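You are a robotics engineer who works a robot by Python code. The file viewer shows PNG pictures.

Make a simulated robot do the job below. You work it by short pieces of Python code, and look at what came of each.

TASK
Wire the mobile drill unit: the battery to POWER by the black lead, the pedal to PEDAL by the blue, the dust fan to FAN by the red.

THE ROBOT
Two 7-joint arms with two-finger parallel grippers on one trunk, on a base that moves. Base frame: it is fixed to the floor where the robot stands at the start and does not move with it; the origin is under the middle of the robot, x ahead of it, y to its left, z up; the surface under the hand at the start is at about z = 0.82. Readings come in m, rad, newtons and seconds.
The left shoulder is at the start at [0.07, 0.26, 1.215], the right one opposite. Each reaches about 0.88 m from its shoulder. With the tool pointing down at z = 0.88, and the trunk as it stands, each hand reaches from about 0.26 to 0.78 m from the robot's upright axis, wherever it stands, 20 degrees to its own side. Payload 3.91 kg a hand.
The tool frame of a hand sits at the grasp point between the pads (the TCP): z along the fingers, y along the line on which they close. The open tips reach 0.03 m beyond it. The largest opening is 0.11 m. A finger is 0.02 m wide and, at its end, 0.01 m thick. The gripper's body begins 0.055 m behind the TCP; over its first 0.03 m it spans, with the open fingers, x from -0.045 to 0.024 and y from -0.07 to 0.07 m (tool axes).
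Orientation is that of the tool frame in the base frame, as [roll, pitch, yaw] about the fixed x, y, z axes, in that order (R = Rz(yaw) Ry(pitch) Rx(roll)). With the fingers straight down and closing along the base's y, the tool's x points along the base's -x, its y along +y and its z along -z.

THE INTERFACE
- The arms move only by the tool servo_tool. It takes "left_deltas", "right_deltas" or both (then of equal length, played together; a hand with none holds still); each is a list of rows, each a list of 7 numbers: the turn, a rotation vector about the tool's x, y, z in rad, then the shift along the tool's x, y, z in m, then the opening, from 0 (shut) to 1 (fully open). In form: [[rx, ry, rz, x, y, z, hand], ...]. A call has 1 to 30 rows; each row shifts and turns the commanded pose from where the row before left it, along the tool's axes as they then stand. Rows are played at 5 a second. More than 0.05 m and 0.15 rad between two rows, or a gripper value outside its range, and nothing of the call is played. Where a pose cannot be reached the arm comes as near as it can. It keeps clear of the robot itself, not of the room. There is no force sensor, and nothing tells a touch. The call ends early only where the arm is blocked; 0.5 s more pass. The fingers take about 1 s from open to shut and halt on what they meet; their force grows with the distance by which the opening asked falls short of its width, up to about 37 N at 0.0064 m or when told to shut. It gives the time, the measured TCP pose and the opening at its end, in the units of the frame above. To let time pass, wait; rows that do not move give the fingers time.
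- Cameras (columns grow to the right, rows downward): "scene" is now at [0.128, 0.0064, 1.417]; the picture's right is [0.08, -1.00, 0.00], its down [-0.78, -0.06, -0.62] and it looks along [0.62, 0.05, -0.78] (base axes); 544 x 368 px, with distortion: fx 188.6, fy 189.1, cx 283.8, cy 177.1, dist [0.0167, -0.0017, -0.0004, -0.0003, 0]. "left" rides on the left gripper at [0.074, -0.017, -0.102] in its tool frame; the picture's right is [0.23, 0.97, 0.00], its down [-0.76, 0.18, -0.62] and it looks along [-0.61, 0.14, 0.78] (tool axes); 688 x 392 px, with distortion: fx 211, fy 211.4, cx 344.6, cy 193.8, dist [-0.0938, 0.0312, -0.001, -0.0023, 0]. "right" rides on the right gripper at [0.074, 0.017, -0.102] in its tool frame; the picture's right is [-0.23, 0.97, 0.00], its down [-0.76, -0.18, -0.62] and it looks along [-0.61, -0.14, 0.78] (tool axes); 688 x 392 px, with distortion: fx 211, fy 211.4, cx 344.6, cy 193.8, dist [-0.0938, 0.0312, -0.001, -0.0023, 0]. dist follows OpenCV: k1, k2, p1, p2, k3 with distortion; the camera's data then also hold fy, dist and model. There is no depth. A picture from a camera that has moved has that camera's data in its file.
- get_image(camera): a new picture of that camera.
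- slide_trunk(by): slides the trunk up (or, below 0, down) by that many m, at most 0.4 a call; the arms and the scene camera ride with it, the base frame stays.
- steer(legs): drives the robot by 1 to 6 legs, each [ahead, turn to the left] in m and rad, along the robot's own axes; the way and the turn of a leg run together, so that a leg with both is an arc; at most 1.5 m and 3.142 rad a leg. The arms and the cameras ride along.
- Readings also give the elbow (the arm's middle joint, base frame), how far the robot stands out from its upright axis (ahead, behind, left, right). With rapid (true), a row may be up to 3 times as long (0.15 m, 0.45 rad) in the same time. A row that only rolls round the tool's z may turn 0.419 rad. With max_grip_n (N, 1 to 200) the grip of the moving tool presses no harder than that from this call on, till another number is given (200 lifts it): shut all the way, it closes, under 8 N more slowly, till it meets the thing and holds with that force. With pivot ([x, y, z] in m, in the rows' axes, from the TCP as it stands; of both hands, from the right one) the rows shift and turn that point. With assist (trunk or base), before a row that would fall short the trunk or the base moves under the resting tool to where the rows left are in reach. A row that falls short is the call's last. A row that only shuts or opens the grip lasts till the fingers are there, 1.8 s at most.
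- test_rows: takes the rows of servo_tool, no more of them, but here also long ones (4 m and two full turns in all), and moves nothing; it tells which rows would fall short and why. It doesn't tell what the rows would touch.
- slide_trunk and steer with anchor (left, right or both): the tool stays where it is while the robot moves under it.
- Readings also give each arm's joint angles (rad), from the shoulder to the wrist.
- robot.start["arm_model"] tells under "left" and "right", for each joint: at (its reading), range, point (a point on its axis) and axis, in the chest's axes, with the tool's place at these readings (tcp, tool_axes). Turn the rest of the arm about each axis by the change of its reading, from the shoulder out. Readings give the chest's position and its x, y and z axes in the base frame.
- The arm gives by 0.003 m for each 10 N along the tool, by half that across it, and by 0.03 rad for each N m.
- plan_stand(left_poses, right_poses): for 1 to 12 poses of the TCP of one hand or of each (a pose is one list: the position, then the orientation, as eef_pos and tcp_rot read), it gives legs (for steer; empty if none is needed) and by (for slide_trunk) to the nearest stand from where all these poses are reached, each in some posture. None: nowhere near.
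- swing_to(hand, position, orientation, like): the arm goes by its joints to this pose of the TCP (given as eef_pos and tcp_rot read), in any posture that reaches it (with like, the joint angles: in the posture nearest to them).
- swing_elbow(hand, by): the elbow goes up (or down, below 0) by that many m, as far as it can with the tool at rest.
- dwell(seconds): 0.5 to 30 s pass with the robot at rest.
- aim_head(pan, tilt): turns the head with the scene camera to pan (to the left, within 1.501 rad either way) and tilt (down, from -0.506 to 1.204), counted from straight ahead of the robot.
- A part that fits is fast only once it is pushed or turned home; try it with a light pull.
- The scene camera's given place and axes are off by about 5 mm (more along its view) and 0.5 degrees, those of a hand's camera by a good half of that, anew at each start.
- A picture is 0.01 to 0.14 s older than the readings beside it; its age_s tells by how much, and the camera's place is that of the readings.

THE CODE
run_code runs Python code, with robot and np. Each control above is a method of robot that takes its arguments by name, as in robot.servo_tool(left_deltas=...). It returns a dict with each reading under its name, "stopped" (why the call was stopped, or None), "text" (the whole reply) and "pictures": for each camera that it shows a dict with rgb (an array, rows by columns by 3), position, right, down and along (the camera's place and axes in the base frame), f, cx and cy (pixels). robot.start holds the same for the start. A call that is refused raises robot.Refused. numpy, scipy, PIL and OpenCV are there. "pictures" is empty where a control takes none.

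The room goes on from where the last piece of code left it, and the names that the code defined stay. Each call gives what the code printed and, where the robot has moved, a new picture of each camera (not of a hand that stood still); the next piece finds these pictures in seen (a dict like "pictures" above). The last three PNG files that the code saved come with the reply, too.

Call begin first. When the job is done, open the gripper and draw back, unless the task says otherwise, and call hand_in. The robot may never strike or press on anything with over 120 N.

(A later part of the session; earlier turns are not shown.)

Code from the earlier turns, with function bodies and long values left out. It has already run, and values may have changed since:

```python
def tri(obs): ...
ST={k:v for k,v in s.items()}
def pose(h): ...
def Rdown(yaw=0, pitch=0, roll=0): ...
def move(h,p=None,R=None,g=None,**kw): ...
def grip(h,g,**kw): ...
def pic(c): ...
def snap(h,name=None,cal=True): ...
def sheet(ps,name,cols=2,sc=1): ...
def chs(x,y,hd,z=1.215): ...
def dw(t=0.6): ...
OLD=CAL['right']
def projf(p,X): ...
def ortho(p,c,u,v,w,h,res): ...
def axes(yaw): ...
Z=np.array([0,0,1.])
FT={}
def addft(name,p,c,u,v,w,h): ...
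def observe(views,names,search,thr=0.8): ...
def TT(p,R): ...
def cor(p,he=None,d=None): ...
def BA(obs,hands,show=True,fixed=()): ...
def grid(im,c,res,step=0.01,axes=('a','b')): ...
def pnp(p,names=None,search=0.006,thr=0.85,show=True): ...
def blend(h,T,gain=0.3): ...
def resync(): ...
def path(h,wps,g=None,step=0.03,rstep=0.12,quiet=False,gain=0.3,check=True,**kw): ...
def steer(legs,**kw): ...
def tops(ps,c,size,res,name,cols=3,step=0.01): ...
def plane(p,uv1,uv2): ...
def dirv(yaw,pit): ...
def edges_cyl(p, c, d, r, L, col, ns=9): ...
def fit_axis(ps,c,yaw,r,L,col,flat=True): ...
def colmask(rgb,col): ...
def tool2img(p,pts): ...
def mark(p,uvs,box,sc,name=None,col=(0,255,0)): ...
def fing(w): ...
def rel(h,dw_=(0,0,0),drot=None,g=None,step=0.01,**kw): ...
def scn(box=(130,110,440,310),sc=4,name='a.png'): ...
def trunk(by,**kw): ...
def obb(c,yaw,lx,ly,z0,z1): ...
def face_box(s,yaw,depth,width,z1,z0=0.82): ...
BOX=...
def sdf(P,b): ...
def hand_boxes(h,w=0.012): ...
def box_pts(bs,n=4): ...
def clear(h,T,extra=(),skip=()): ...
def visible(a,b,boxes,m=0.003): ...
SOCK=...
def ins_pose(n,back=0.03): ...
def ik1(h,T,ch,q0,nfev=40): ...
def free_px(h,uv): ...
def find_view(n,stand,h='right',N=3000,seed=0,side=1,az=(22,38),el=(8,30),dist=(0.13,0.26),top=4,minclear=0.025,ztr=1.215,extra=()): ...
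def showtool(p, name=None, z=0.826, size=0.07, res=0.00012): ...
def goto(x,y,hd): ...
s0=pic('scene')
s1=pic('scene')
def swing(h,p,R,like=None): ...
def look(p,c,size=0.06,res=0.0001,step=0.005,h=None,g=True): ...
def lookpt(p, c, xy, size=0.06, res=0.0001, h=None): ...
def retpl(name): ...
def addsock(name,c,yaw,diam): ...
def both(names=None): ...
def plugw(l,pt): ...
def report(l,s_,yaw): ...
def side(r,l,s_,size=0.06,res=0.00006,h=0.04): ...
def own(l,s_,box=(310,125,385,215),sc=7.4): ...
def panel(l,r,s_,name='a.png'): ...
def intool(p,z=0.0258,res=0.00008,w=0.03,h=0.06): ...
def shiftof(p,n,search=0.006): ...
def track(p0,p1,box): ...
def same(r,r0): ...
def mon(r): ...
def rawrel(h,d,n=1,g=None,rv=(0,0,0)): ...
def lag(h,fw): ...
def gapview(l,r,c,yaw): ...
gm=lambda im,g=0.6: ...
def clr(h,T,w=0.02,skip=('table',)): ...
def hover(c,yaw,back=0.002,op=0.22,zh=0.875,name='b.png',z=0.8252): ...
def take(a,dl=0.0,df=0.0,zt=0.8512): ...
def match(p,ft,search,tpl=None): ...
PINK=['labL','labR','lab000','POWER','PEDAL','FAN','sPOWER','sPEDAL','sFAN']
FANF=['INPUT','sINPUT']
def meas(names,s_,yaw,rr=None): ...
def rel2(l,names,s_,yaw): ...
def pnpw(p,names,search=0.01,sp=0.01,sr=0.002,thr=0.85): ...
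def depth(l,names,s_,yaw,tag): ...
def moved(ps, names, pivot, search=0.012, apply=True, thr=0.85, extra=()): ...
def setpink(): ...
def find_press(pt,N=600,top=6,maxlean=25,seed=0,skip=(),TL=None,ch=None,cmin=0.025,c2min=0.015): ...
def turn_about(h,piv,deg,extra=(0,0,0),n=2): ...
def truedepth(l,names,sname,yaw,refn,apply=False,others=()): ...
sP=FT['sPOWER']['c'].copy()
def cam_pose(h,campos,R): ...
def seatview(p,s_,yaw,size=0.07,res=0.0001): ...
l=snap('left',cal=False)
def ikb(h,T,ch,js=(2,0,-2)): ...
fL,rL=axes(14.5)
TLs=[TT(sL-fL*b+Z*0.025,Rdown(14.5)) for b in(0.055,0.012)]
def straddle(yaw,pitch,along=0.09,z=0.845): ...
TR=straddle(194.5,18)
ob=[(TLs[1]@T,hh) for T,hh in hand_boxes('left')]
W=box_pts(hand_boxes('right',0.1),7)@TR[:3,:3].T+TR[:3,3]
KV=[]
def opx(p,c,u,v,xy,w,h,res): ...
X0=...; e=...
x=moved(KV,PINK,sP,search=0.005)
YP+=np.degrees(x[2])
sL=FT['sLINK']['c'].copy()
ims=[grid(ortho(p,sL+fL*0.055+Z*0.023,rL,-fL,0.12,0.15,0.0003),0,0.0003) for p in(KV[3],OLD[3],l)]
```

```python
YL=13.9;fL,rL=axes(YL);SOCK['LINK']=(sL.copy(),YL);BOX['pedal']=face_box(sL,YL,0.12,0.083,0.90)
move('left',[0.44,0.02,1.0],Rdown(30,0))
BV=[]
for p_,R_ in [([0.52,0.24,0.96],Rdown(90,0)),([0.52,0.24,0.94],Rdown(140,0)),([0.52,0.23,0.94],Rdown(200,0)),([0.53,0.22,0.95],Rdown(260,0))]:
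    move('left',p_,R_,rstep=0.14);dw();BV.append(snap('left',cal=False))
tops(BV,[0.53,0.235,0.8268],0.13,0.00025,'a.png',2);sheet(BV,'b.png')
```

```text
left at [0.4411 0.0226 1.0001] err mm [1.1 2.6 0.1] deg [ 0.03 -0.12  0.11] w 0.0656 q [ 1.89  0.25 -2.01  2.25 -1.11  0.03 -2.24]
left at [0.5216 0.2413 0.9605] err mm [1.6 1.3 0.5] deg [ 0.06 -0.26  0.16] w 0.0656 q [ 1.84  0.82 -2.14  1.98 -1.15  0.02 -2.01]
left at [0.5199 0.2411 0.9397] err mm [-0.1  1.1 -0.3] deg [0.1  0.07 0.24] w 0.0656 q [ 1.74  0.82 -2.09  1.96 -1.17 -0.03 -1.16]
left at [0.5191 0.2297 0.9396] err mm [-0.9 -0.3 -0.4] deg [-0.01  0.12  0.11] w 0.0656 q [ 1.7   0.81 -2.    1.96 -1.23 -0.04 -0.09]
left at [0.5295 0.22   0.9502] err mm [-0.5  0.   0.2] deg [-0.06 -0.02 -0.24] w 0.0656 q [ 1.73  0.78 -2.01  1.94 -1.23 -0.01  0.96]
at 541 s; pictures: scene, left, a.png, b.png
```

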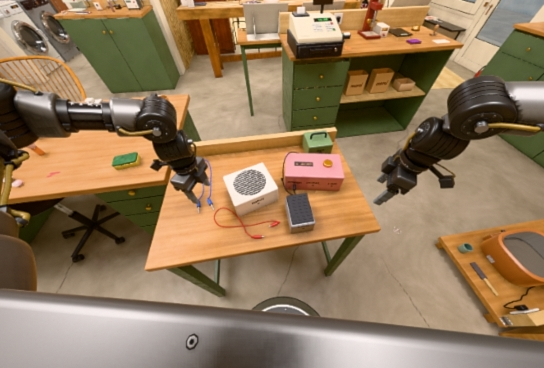

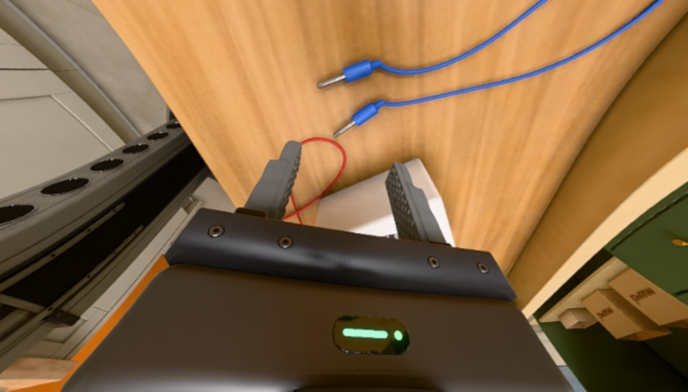

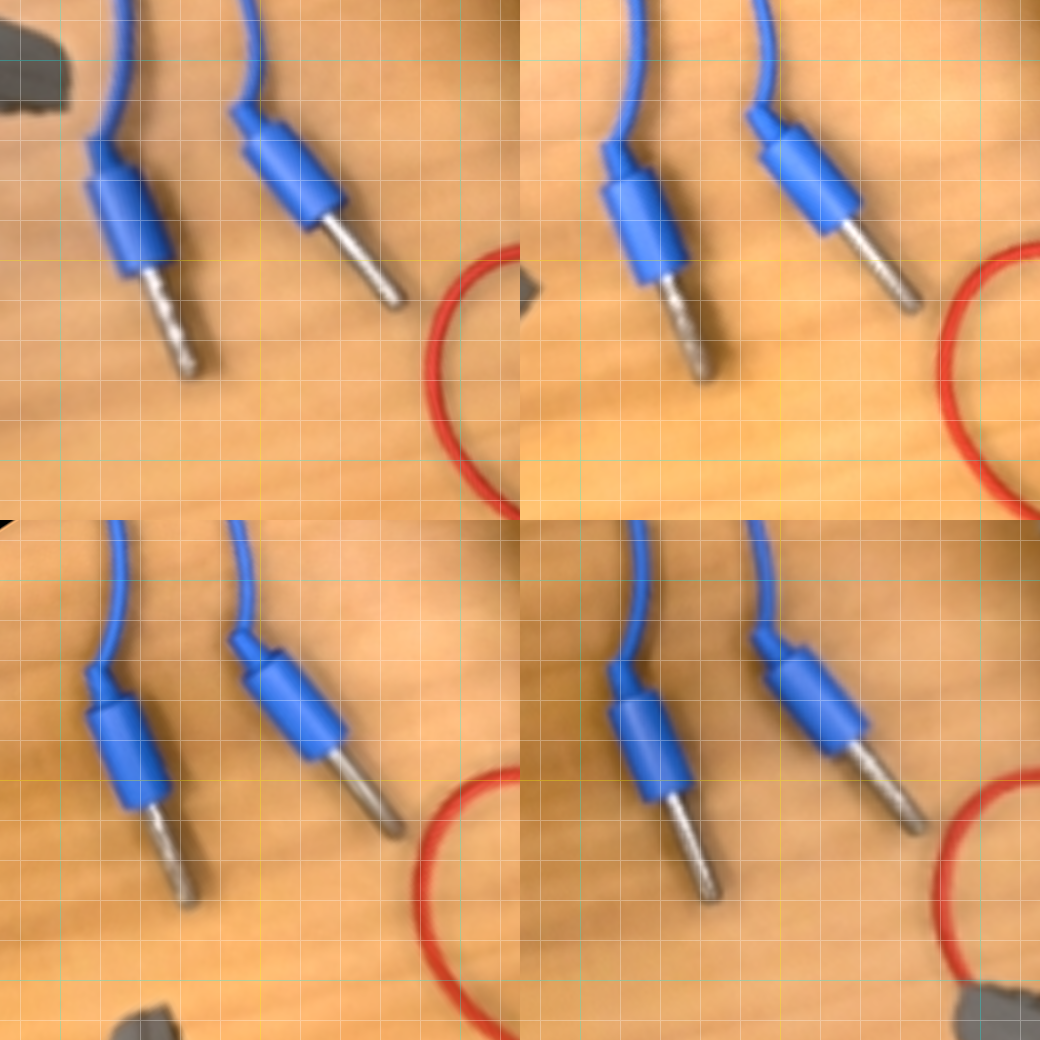

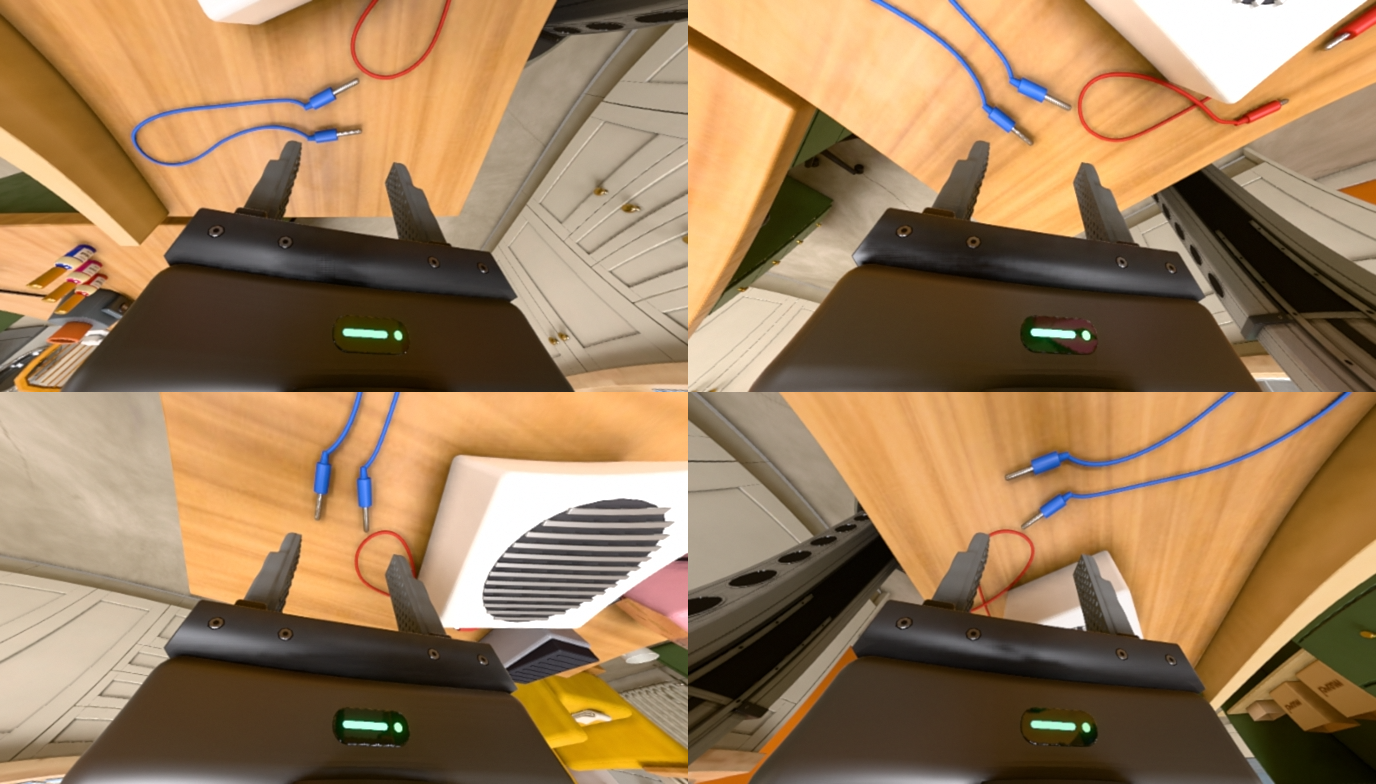

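```python
cBb,yBb=fit_axis(BV,[0.539,0.268,0.827],201,0.0068,0.016,'blue',flat=False)
cBa,yBa=fit_axis(BV,[0.550,0.226,0.827],219,0.0068,0.016,'blue',flat=False)
a=hover(cBb,yBb,op=0.25,z=0.8265)
```

```text
axis [0.539 0.268 0.828] yaw 202.3 pitch 0.2 rms 0.61 diam [np.float64(13.5), np.float64(13.6), np.float64(13.6), np.float64(13.6)]
axis [0.5496 0.2265 0.8276] yaw 219.2 pitch -0.7 rms 0.59 diam [np.float64(13.7), np.float64(13.7), np.float64(13.7), np.float64(13.5)]
width 0.0274
left at [0.5402 0.2691 0.9179] err mm [-0.6  0.3 -2.1] deg [ 0.13  0.24 -0.2 ] w 0.0274 q [ 1.73  0.83 -2.13  1.83 -1.12 -0.   -0.22]
left at [0.5398 0.2687 0.8754] err mm [-1.  -0.1  0.4] deg [ 0.11  0.11 -0.03] w 0.0274 q [ 1.63  0.81 -2.14  1.76 -1.05 -0.05 -0.25]
[0.5395 0.2683 0.8753] [-0.0005  0.0001  0.0473  1.    ]
at 545 s; pictures: scene, left, b.png
```

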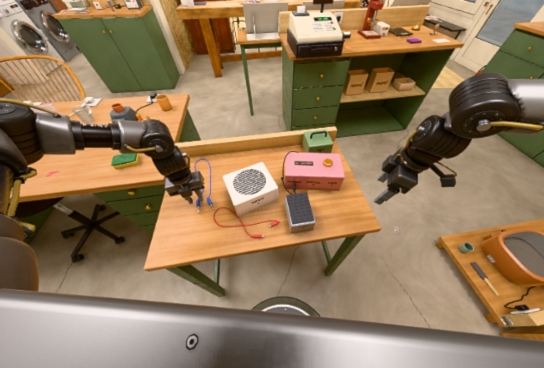

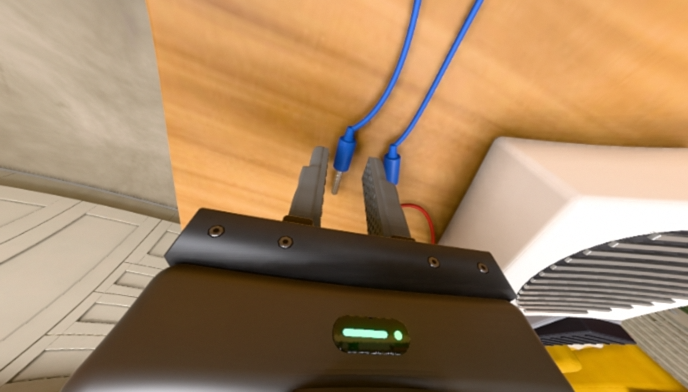

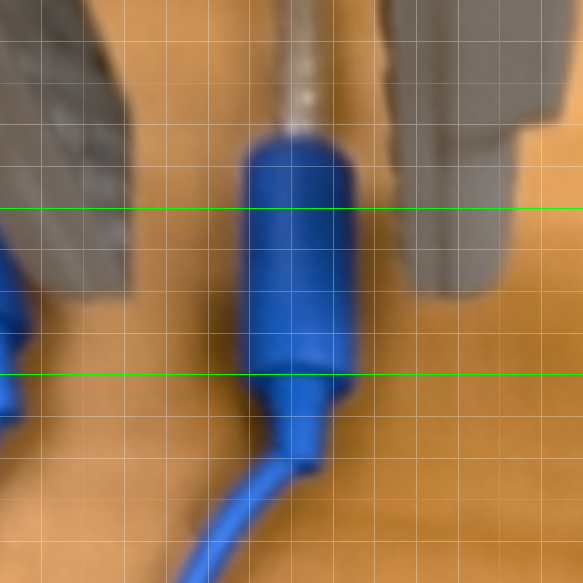

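```python
bs=take(a,dl=-0.0009)
path('left',[([0.47,0.29,0.885],Rdown(170)),([0.415,0.275,0.875],Rdown(130))],step=0.012,rstep=0.1)
move('left',[0.415,0.275,0.8522],None,step=0.007);grip('left',0.25);dw()
rel('left',Z*0.08,step=0.02);grip('left',0.6);dw();Q=[snap('left',cal=False)]
for p_,R_ in [([0.52,0.25,0.96],Rdown(150,0)),([0.53,0.23,0.94],Rdown(215,0))]:
    move('left',p_,R_,rstep=0.14);dw();Q.append(snap('left',cal=False))
sheet(Q,'a.png');tops(Q[1:],[0.55,0.226,0.8268],0.13,0.00025,'b.png',2)
```

```text
left at [0.541  0.268  0.8504] err mm [ 0.8 -1.6 -0.6] deg [-0.01 -0.02  0.04] w 0.0274 q [ 1.57  0.8  -2.14  1.72 -1.01 -0.08 -0.28]
width 0.0124
left at [0.5411 0.2688 0.8812] err mm [ 0.8 -0.6  0.3] deg [-0.01 -0.02  0.03] w 0.0124 q [ 1.64  0.82 -2.12  1.77 -1.07 -0.05 -0.25]
left at [0.4165 0.275  0.875 ] err mm [1.5 0.  0. ] deg [ 0.1  -0.11  0.15] w 0.0124 q [ 1.59  1.02 -2.14  2.2  -1.1  -0.31 -1.33]
left at [0.4161 0.2754 0.8531] err mm [1.1 0.4 0.9] deg [ 0.07 -0.08  0.16] w 0.0124 q [ 1.53  1.01 -2.14  2.15 -1.06 -0.34 -1.37]
width 0.0275
left at [0.4124 0.2742 0.9316] err mm [-2.9 -0.9 -0.9] deg [-0.04 -0.13  0.11] w 0.0275 q [ 1.75  1.06 -2.11  2.32 -1.23 -0.19 -1.23]
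width 0.0666
left at [0.521  0.2488 0.9605] err mm [ 1.  -1.2  0.5] deg [-0.07  0.17 -0.14] w 0.0666 q [ 1.8   0.86 -2.04  1.98 -1.24  0.03 -1.  ]
left at [0.53   0.2293 0.9398] err mm [ 0.  -0.7 -0.2] deg [-0.09 -0.13 -0.05] w 0.0666 q [ 1.7   0.81 -1.96  1.93 -1.26 -0.02  0.15]
at 563 s; pictures: scene, left, a.png, b.png
```

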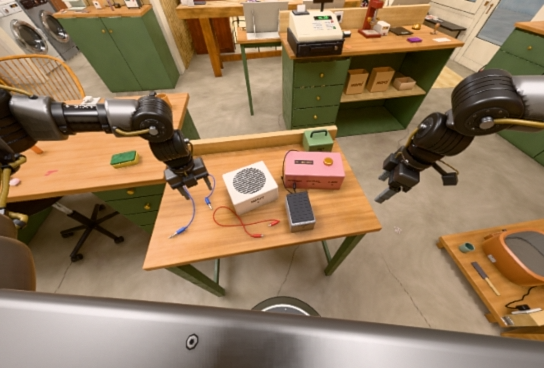

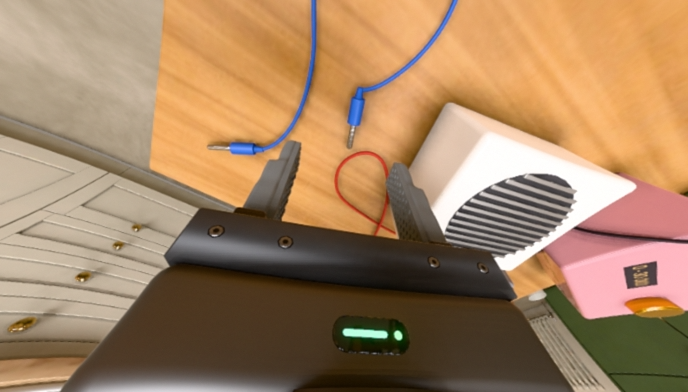

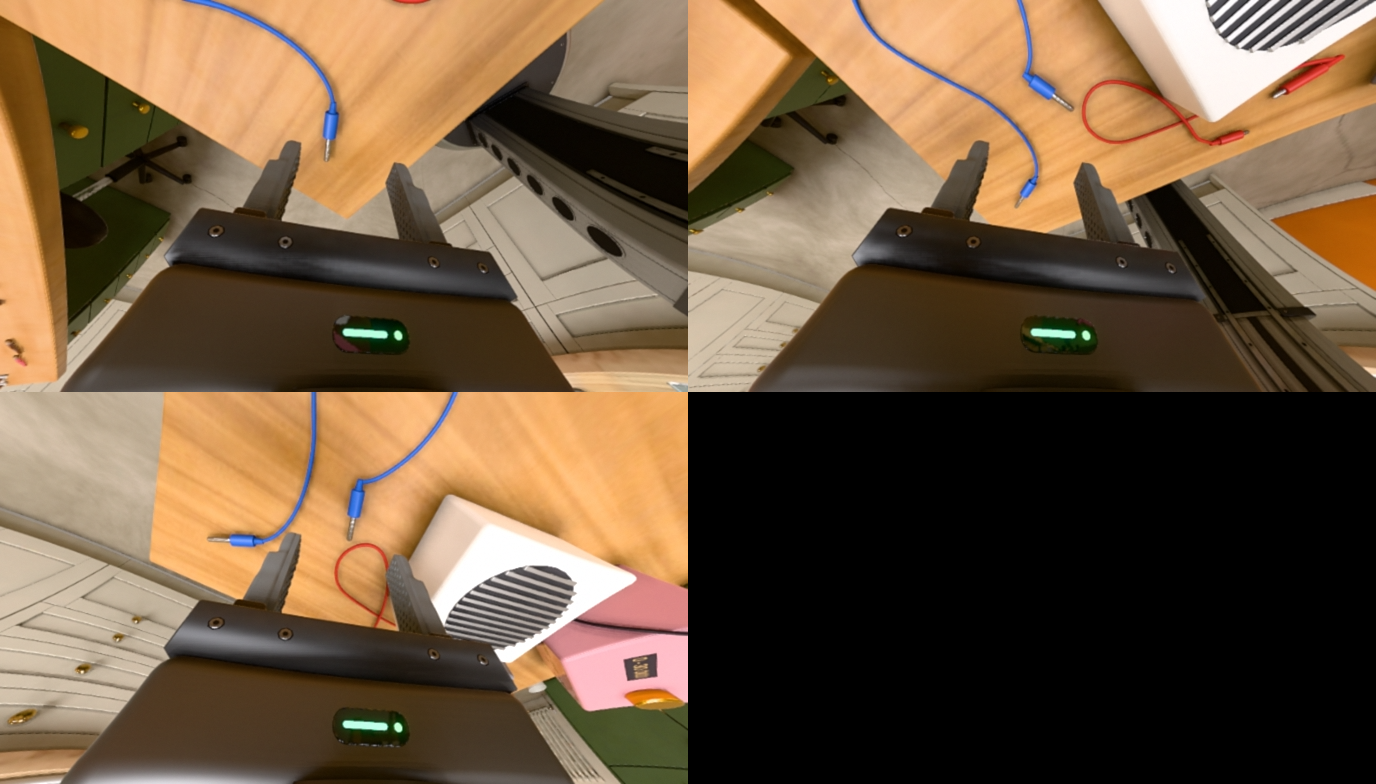

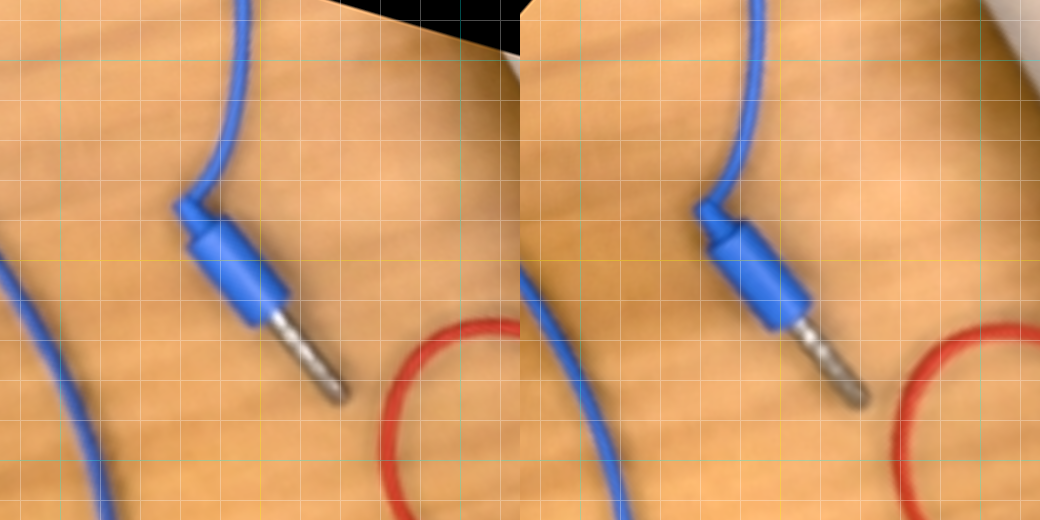

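```python
cBa,yBa=fit_axis(Q[1:],[0.547,0.2315,0.827],219,0.0068,0.016,'blue')
print(clr('left',TT([cBa[0],cBa[1],0.851],Rdown(yBa)),0.027))
a=hover(cBa,yBa,op=0.25,z=0.8262)
```

```text
axis [0.5469 0.2316 0.8242] yaw 219.3 pitch -0.0 rms 0.03 diam [np.float64(13.9), np.float64(13.7)]
{'fan': 10.3}
width 0.0275
left at [0.5474 0.2327 0.9219] err mm [-1.1 -0.2  1.9] deg [-0.01  0.07  0.08] w 0.0275 q [ 1.65  0.78 -1.96  1.82 -1.23 -0.02  0.15]
left at [0.5484 0.2331 0.8754] err mm [-0.1  0.2  0.4] deg [-0.01  0.05  0.06] w 0.0275 q [ 1.53  0.76 -1.98  1.74 -1.15 -0.1   0.1 ]
[0.5476 0.232  0.8761] [-0.0007 -0.0001  0.0519  1.    ]
at 567 s; pictures: scene, left, b.png
```

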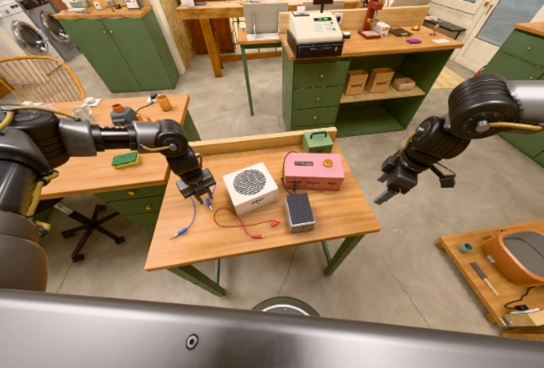

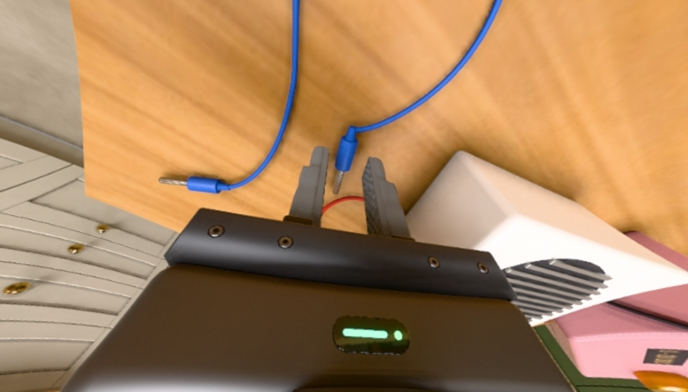

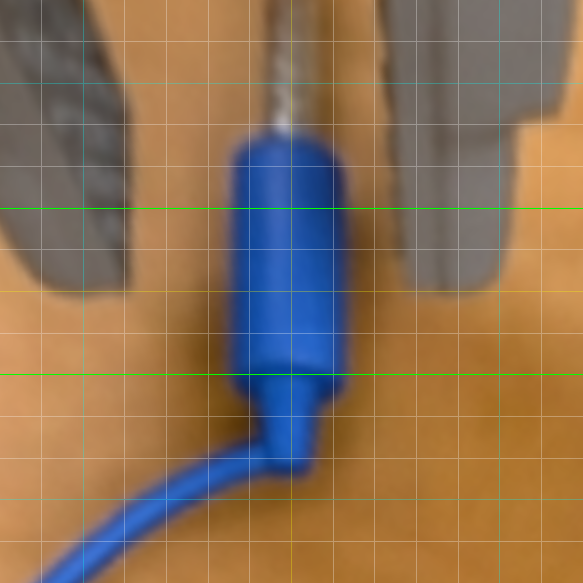

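```python
bs=take(a,dl=0.0003)
sheet([intool(p,z=0.025,h=0.10,res=0.00012) for p in bs],'a.png',3)
path('left',[([0.54,0.25,1.02],None),([0.50,0.22,1.13],Rdown(160))],step=0.02,rstep=0.1)
path('left',[([0.47,0.12,1.12],Rdown(80))],step=0.015,rstep=0.1)
path('left',[([0.45,0.0,1.05],Rdown(30)),([0.42,-0.08,1.0],Rdown(YL))],step=0.015,rstep=0.1);dw()
scn((130,110,380,290),5,'b.png')
```

```text
left at [0.5488 0.2322 0.85  ] err mm [ 0.2 -0.5 -0.3] deg [-0.    0.03  0.04] w 0.0275 q [ 1.48  0.74 -1.99  1.7  -1.11 -0.12  0.06]
width 0.0124
left at [0.5479 0.2326 0.8802] err mm [-0.8 -0.1 -0. ] deg [ 0.03 -0.02  0.03] w 0.0124 q [ 1.54  0.76 -1.96  1.75 -1.17 -0.09  0.1 ]
left at [0.5005 0.2208 1.1301] err mm [0.5 0.8 0.1] deg [ 0.07  0.1  -0.05] w 0.0124 q [ 2.29  0.78 -2.13  2.12 -1.29  0.41 -0.66]
left at [0.4705 0.1187 1.1201] err mm [ 0.5 -1.3  0.1] deg [-0.06 -0.02 -0.04] w 0.0124 q [ 2.25  0.56 -2.04  2.26 -1.14  0.38 -1.66]
left at [ 0.4206 -0.0802  1.0002] err mm [ 0.6 -0.2  0.2] deg [0.09 0.02 0.06] w 0.0124 q [ 1.94 -0.05 -1.99  2.11 -1.02  0.1  -2.35]
at 584 s; pictures: scene, left, a.png, b.png
```

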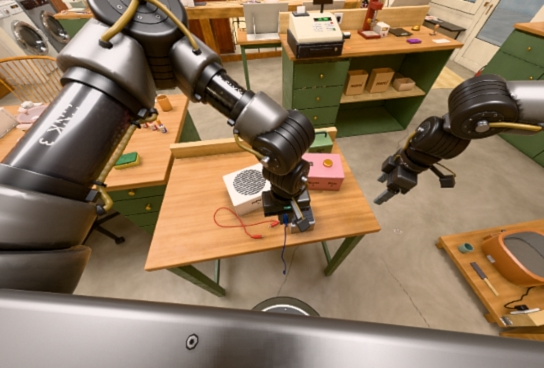

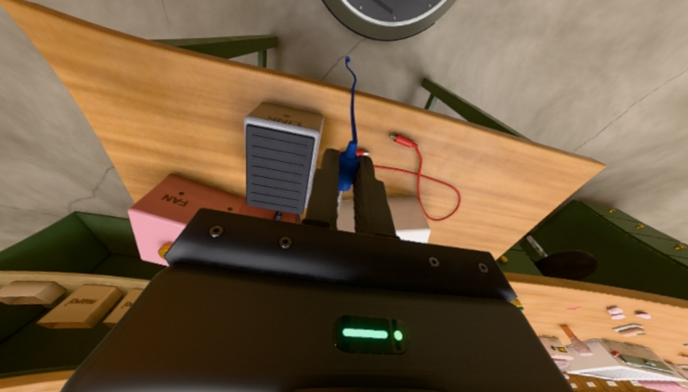

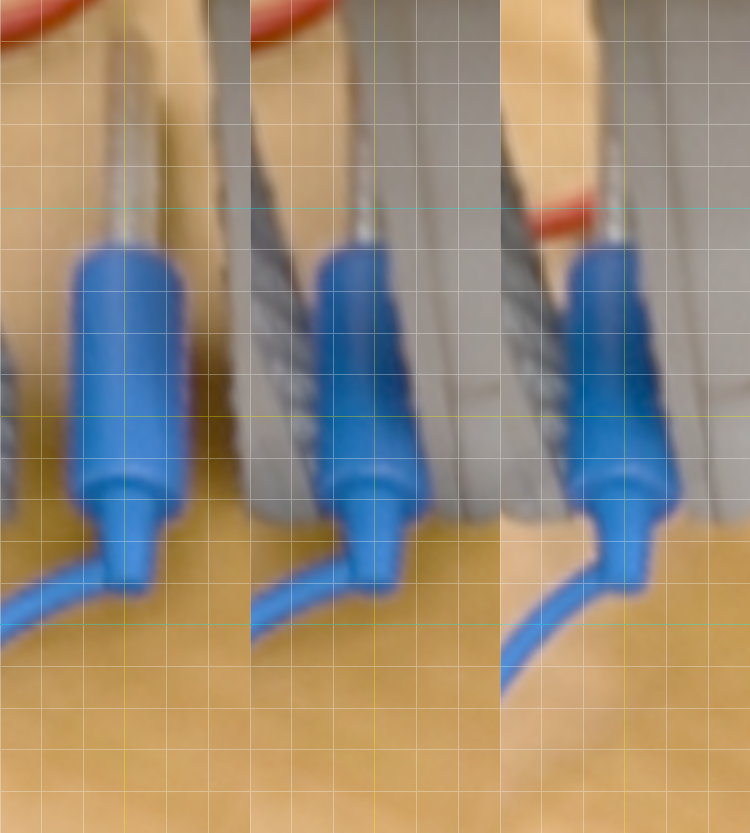

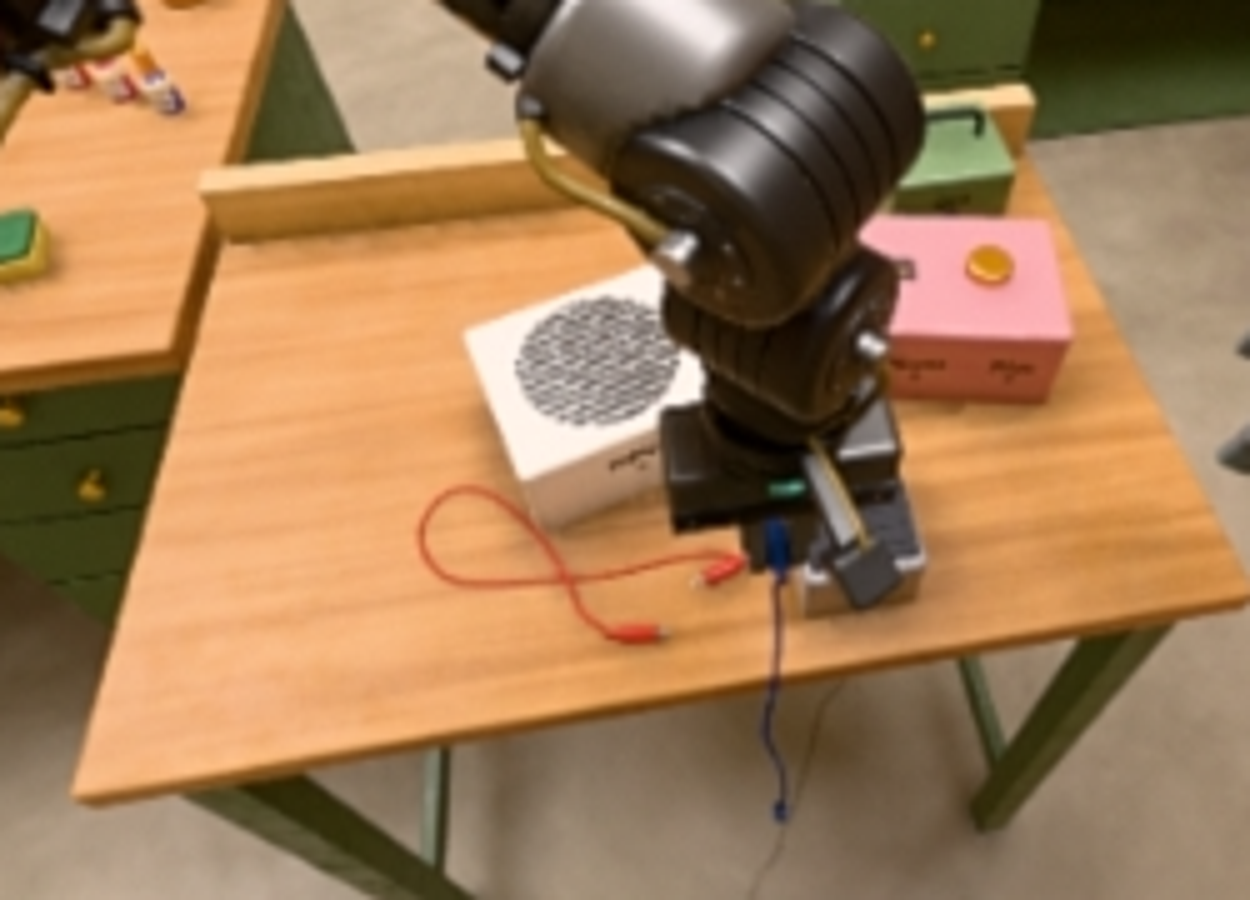

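```python
dw(3);l=snap('left',cal=False);sc0=pic('scene')
move('left',[0.385,-0.05,1.05],Rdown(20),step=0.01)
trunk(0.16)
move('left',[0.40,0.0,1.36],Rdown(35),step=0.015)
move('left',[0.43,0.03,1.50],Rdown(55),step=0.015);dw(3)
l=snap('left',cal=False);sc1=pic('scene');r=snap('right',cal=False)
```

```text
left at [ 0.3859 -0.05    1.051 ] err mm [0.9 0.  1. ] deg [-0.07 -0.08 -0.26] w 0.0124 q [ 2.05  0.03 -1.89  2.32 -1.03  0.16 -2.11]
trunk [-0.931, 0.009] [0.0515, -0.0974, 1.4181]
left at [0.3996 0.0009 1.3616] err mm [-0.4  0.9  1.6] deg [-0.01 -0.15  0.04] w 0.0123 q [ 2.38  0.3  -1.74  2.29 -1.08  0.62 -2.02]
left at [0.4298 0.0309 1.5006] err mm [-0.2  0.9  0.6] deg [-0.16 -0.14  0.21] w 0.0124 q [ 2.69  0.34 -1.88  1.95 -1.24  1.   -2.12]
at 603 s; pictures: scene, right, left
```

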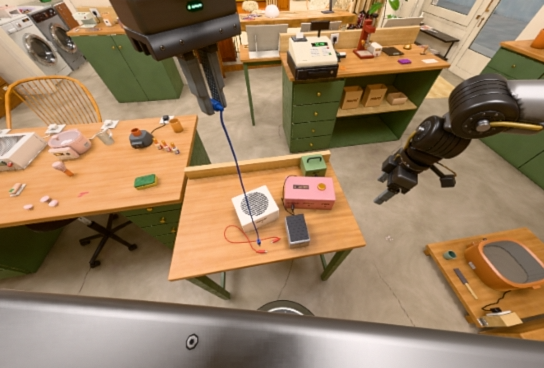

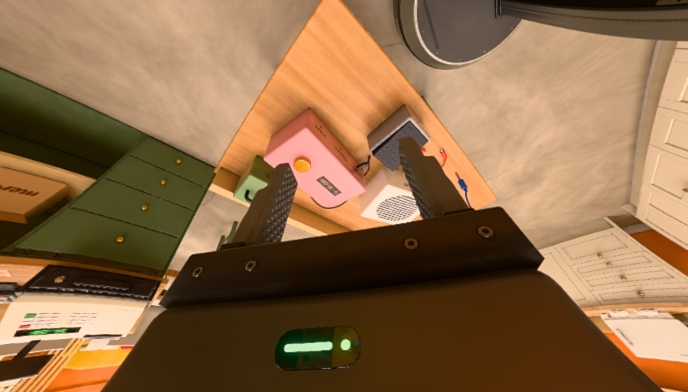

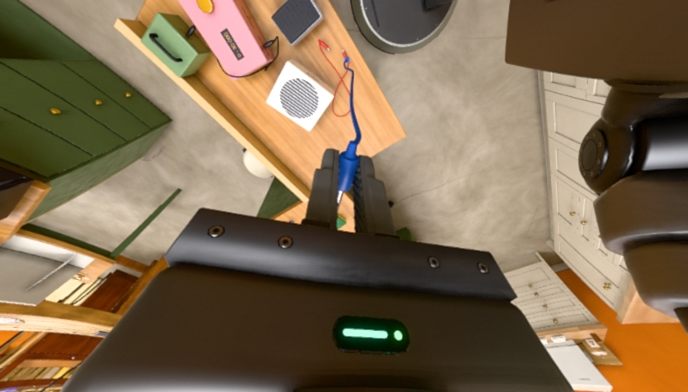

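```python
tip,e=tri([(cor(r),(457,172)),(sc1,(260,246))]);print(tip,e,pose('left')[0][2]-tip[2])
move('left',[0.52,0.17,1.52],Rdown(70),step=0.012)
goto(0.2,-0.10,-14)
move('left',[0.785,0.135,1.50],Rdown(65),step=0.008);dw(6)
l=snap('left',cal=False);sc1=pic('scene')
```

```text
[0.4149 0.0159 0.9055] [array([ 0.1, -0.1]), array([-0. , -0.1])] 0.5952305976024233
left at [0.5181 0.1713 1.5211] err mm [-1.9  1.3  1.1] deg [ 0.12 -0.01  0.28] w 0.0124 q [ 2.75  0.36 -2.39  1.63 -1.37  1.04 -2.58]
[[0.14911478799904457, 0], [0, -0.23026251945634613]]
base [0.1976, -0.0977, -0.237]
left at [0.7836 0.1349 1.4994] err mm [-1.4 -0.1 -0.6] deg [0.01 0.03 0.12] w 0.0123 q [ 2.65  0.39 -2.58  1.39 -1.44  1.   -2.8 ]
at 620 s; pictures: scene, right, left
```

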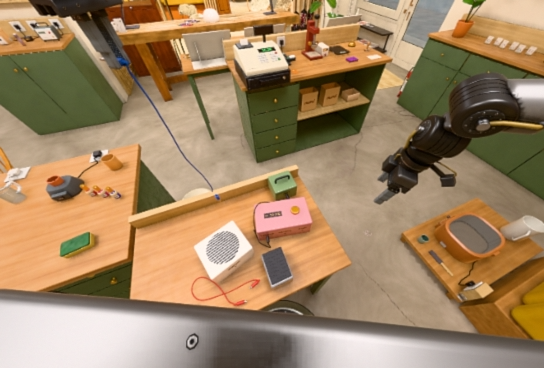

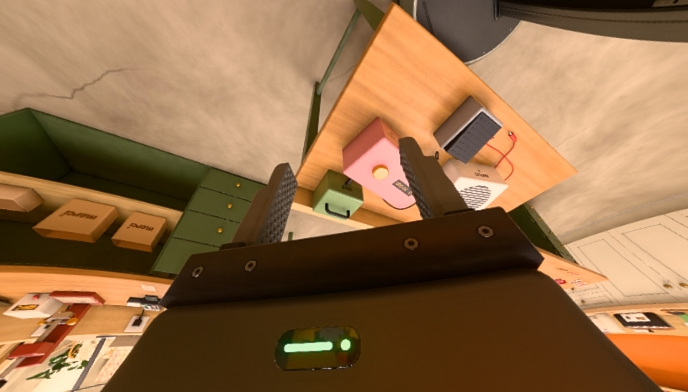

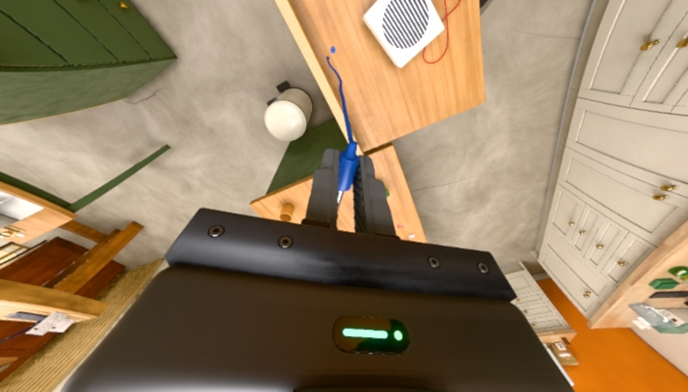

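```python
move('left',[0.755,0.225,1.47],Rdown(72),step=0.005);dw(10)
move('left',[0.755,0.225,1.425],None,step=0.006);dw(4)
s0=pic('scene')
path('left',[([0.755,0.21,1.40],None),([0.755,0.15,1.375],Rdown(68)),([0.74,0.06,1.335],Rdown(58))],step=0.008);dw()
s1=pic('scene');l=snap('left',cal=False)
sheet([mark(p,[],(140,120,330,300),3.6) for p in(s0,s1)],'a.png')
```

```text
Traceback (most recent call last):
  File "code94", line 2, in <module>
    move('left',[0.755,0.225,1.47],Rdown(72),step=0.005);dw(10)
    ~~~~^^^^^^^^^^^^^^^^^^^^^^^^^^^^^^^^^^^^^^^^^^^^^^^^
  File "code3", line 45, in move
    def move(h,p=None,R=None,g=None,**kw): return path(h,[(p,R)],g,**kw)
                                                  ~~~~^^^^^^^^^^^^^^^^^^
  File "code17", line 19, in path
    if 'fall short' in t: raise RuntimeError(t)
                          ^^^^^^^^^^^^^^^^^^^^^
RuntimeError: left hand would fall short: row 12, 16, 20 (row 12: joint 3, 5 at its end (1 is at the shoulder); short by 0.006 m and 0.017 rad; another posture of the arm reaches the last pose; with assist the robot looks for a place from which the rows are in reach)
at 623 s; pictures: scene
```

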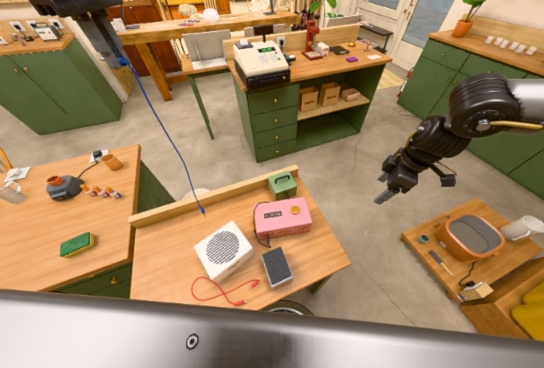

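```python
move('left',[0.75,0.205,1.455],Rdown(74,6),step=0.005);dw(10)
move('left',[0.75,0.205,1.425],None,step=0.006);dw(4)
s0=pic('scene')
path('left',[([0.75,0.195,1.40],None),([0.755,0.14,1.375],Rdown(68)),([0.74,0.06,1.335],Rdown(58))],step=0.008);dw()
s1=pic('scene');l=snap('left',cal=False)
sheet([mark(p,[],(140,120,330,300),3.6) for p in(s0,s1)],'a.png')
```

```text
left at [0.749  0.2055 1.4545] err mm [-1.   0.5 -0.5] deg [-0.01 -0.09  0.05] w 0.0123 q [ 2.73  0.6  -2.56  1.7  -1.45  0.75 -2.53]
left at [0.7507 0.2054 1.4244] err mm [ 0.7  0.4 -0.6] deg [0.03 0.06 0.05] w 0.0123 q [ 2.69  0.65 -2.53  1.77 -1.41  0.69 -2.45]
left at [0.7401 0.0598 1.3362] err mm [ 0.1 -0.2  1.2] deg [0.1  0.05 0.3 ] w 0.0124 q [ 2.39  0.57 -2.24  1.93 -1.18  0.56 -2.22]
at 653 s; pictures: scene, left, a.png
```

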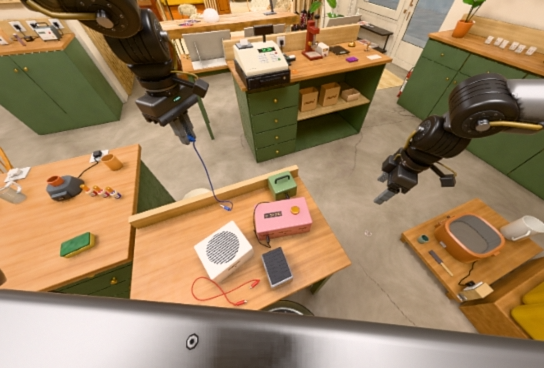

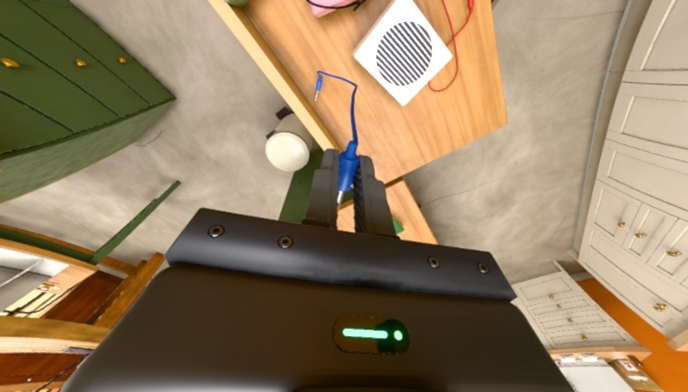

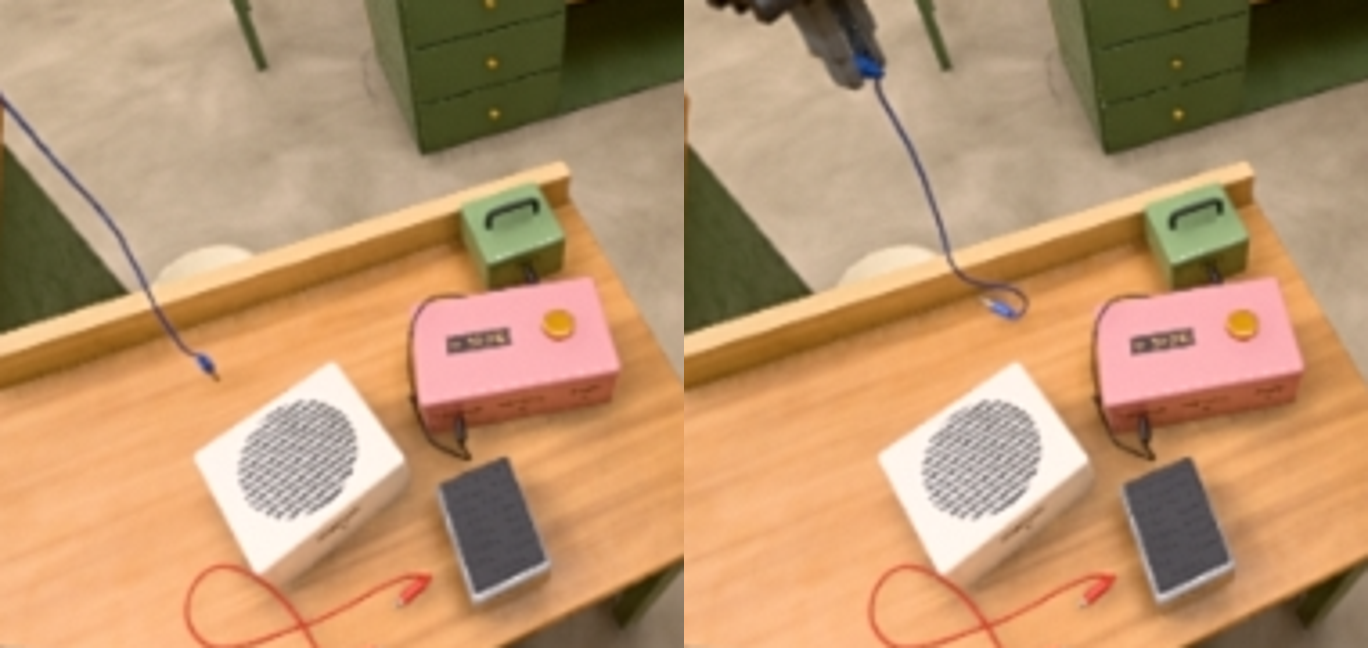

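```python
move('left',[0.70,0.01,1.27],Rdown(45),step=0.01)
trunk(-0.08)
move('left',[0.63,-0.04,1.13],Rdown(25),step=0.01)
trunk(-0.08)
sD=FT['sPEDAL']['c'].copy();fP,rP=axes(YP)
PT=dict(tip=np.array([-0.0465,0,0.025]),front=np.array([-0.017,0,0.025]),tail=np.array([0.0195,0,0.025]))
P0=sD-fP*0.052+Z*0.025
path('left',[([0.585,-0.10,1.0],Rdown(10)),([P0[0],P0[1],0.965],Rdown(YP))],step=0.01);dw()
l=snap('left',cal=False);pnp(l,PINK+FANF);scn((170,130,350,310),5)
stand=(ST['robot x, y, heading'][0],ST['robot x, y, heading'][1],np.degrees(ST['robot x, y, heading'][2]))
def ins_pose(n,back=None):
    s_,yw=SOCK[n];back=-PT['tip'][0]+0.005 if back is None else back;return TT(np.array(s_)-axes(yw)[0]*back+Z*0.026,Rdown(yw))
vp=find_view('PEDAL',stand,N=9000,az=(22,38),el=(5,25),dist=(0.15,0.30),top=6,minclear=0.022,ztr=ST['chest position'][2])
```

```text
left at [0.6988 0.009  1.2706] err mm [-1.2 -1.   0.6] deg [0.31 0.23 0.18] w 0.0124 q [ 2.25  0.49 -2.17  2.09 -1.07  0.39 -2.17]
trunk [-0.851, 0.089] [0.1989, -0.0978, 1.3407]
left at [ 0.6311 -0.0382  1.1317] err mm [1.1 1.8 1.7] deg [ 0.11 -0.01 -0.04] w 0.0124 q [ 2.13  0.34 -2.14  2.27 -0.97  0.19 -2.21]
trunk [-0.771, 0.169] [0.1989, -0.0975, 1.2601]
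left at [ 0.5847 -0.1801  0.9657] err mm [-0.2 -0.1  0.7] deg [-0.36 -0.41  0.02] w 0.0124 q [ 1.9  -0.09 -2.1   2.   -0.94  0.07 -2.42]
pnp [('FAN', 0.97), ('sFAN', 0.99), ('INPUT', 0.98), ('sINPUT', 0.97)] shift mm [-0.19  0.7  -0.65] mrad [ 0.2 -0.   1.2] rms 0.06
d 0.216 az 28 el 6 clear 0.023 [112.  52.] p [ 0.5086 -0.2599  0.9331] z [-0.28  0.94 -0.22] x [ 0.28 -0.14 -0.95] m 0.67 [ 0.92  0.74 -1.42  1.84 -0.76  0.68  0.32]
d 0.236 az 24 el 6 clear 0.023 [253.  73.] p [ 0.522  -0.2699  0.885 ] z [ 0.22  0.86 -0.45] x [ 0.77 -0.44 -0.46] m 0.44 [ 0.54  0.84 -1.1   2.07 -0.64  0.01 -0.32]
d 0.228 az 23 el 12 clear 0.026 [573. 132.] p [ 0.6737 -0.3438  0.8795] z [ 0.58  0.31 -0.76] x [-0.67 -0.36 -0.65] m 0.56 [ 0.79  0.66 -1.11  1.96 -0.85 -0.72  1.48]
d 0.241 az 33 el 6 clear 0.027 [294. 141.] p [ 0.5599 -0.2672  0.9049] z [ 0.17  0.89 -0.43] x [-0.18 -0.4  -0.9 ] m 0.53 [ 0.7   0.79 -1.18  1.98 -0.67  0.13  0.86]
d 0.225 az 23 el 14 clear 0.028 [260.  52.] p [ 0.5238 -0.2659  0.878 ] z [ 0.28  0.79 -0.55] x [ 0.93 -0.37 -0.06] m 0.38 [ 0.55  0.82 -1.12  2.14 -0.66 -0.19 -0.69]
d 0.233 az 27 el 10 clear 0.031 [564.  67.] p [ 0.6589 -0.3491  0.9075] z [ 0.76  0.36 -0.54] x [-0.5  -0.21 -0.84] m 0.42 [ 0.6   0.8  -1.13  2.09 -0.25 -0.7   1.12]
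557 candidates
at 668 s; pictures: scene, right, left, a.png
```

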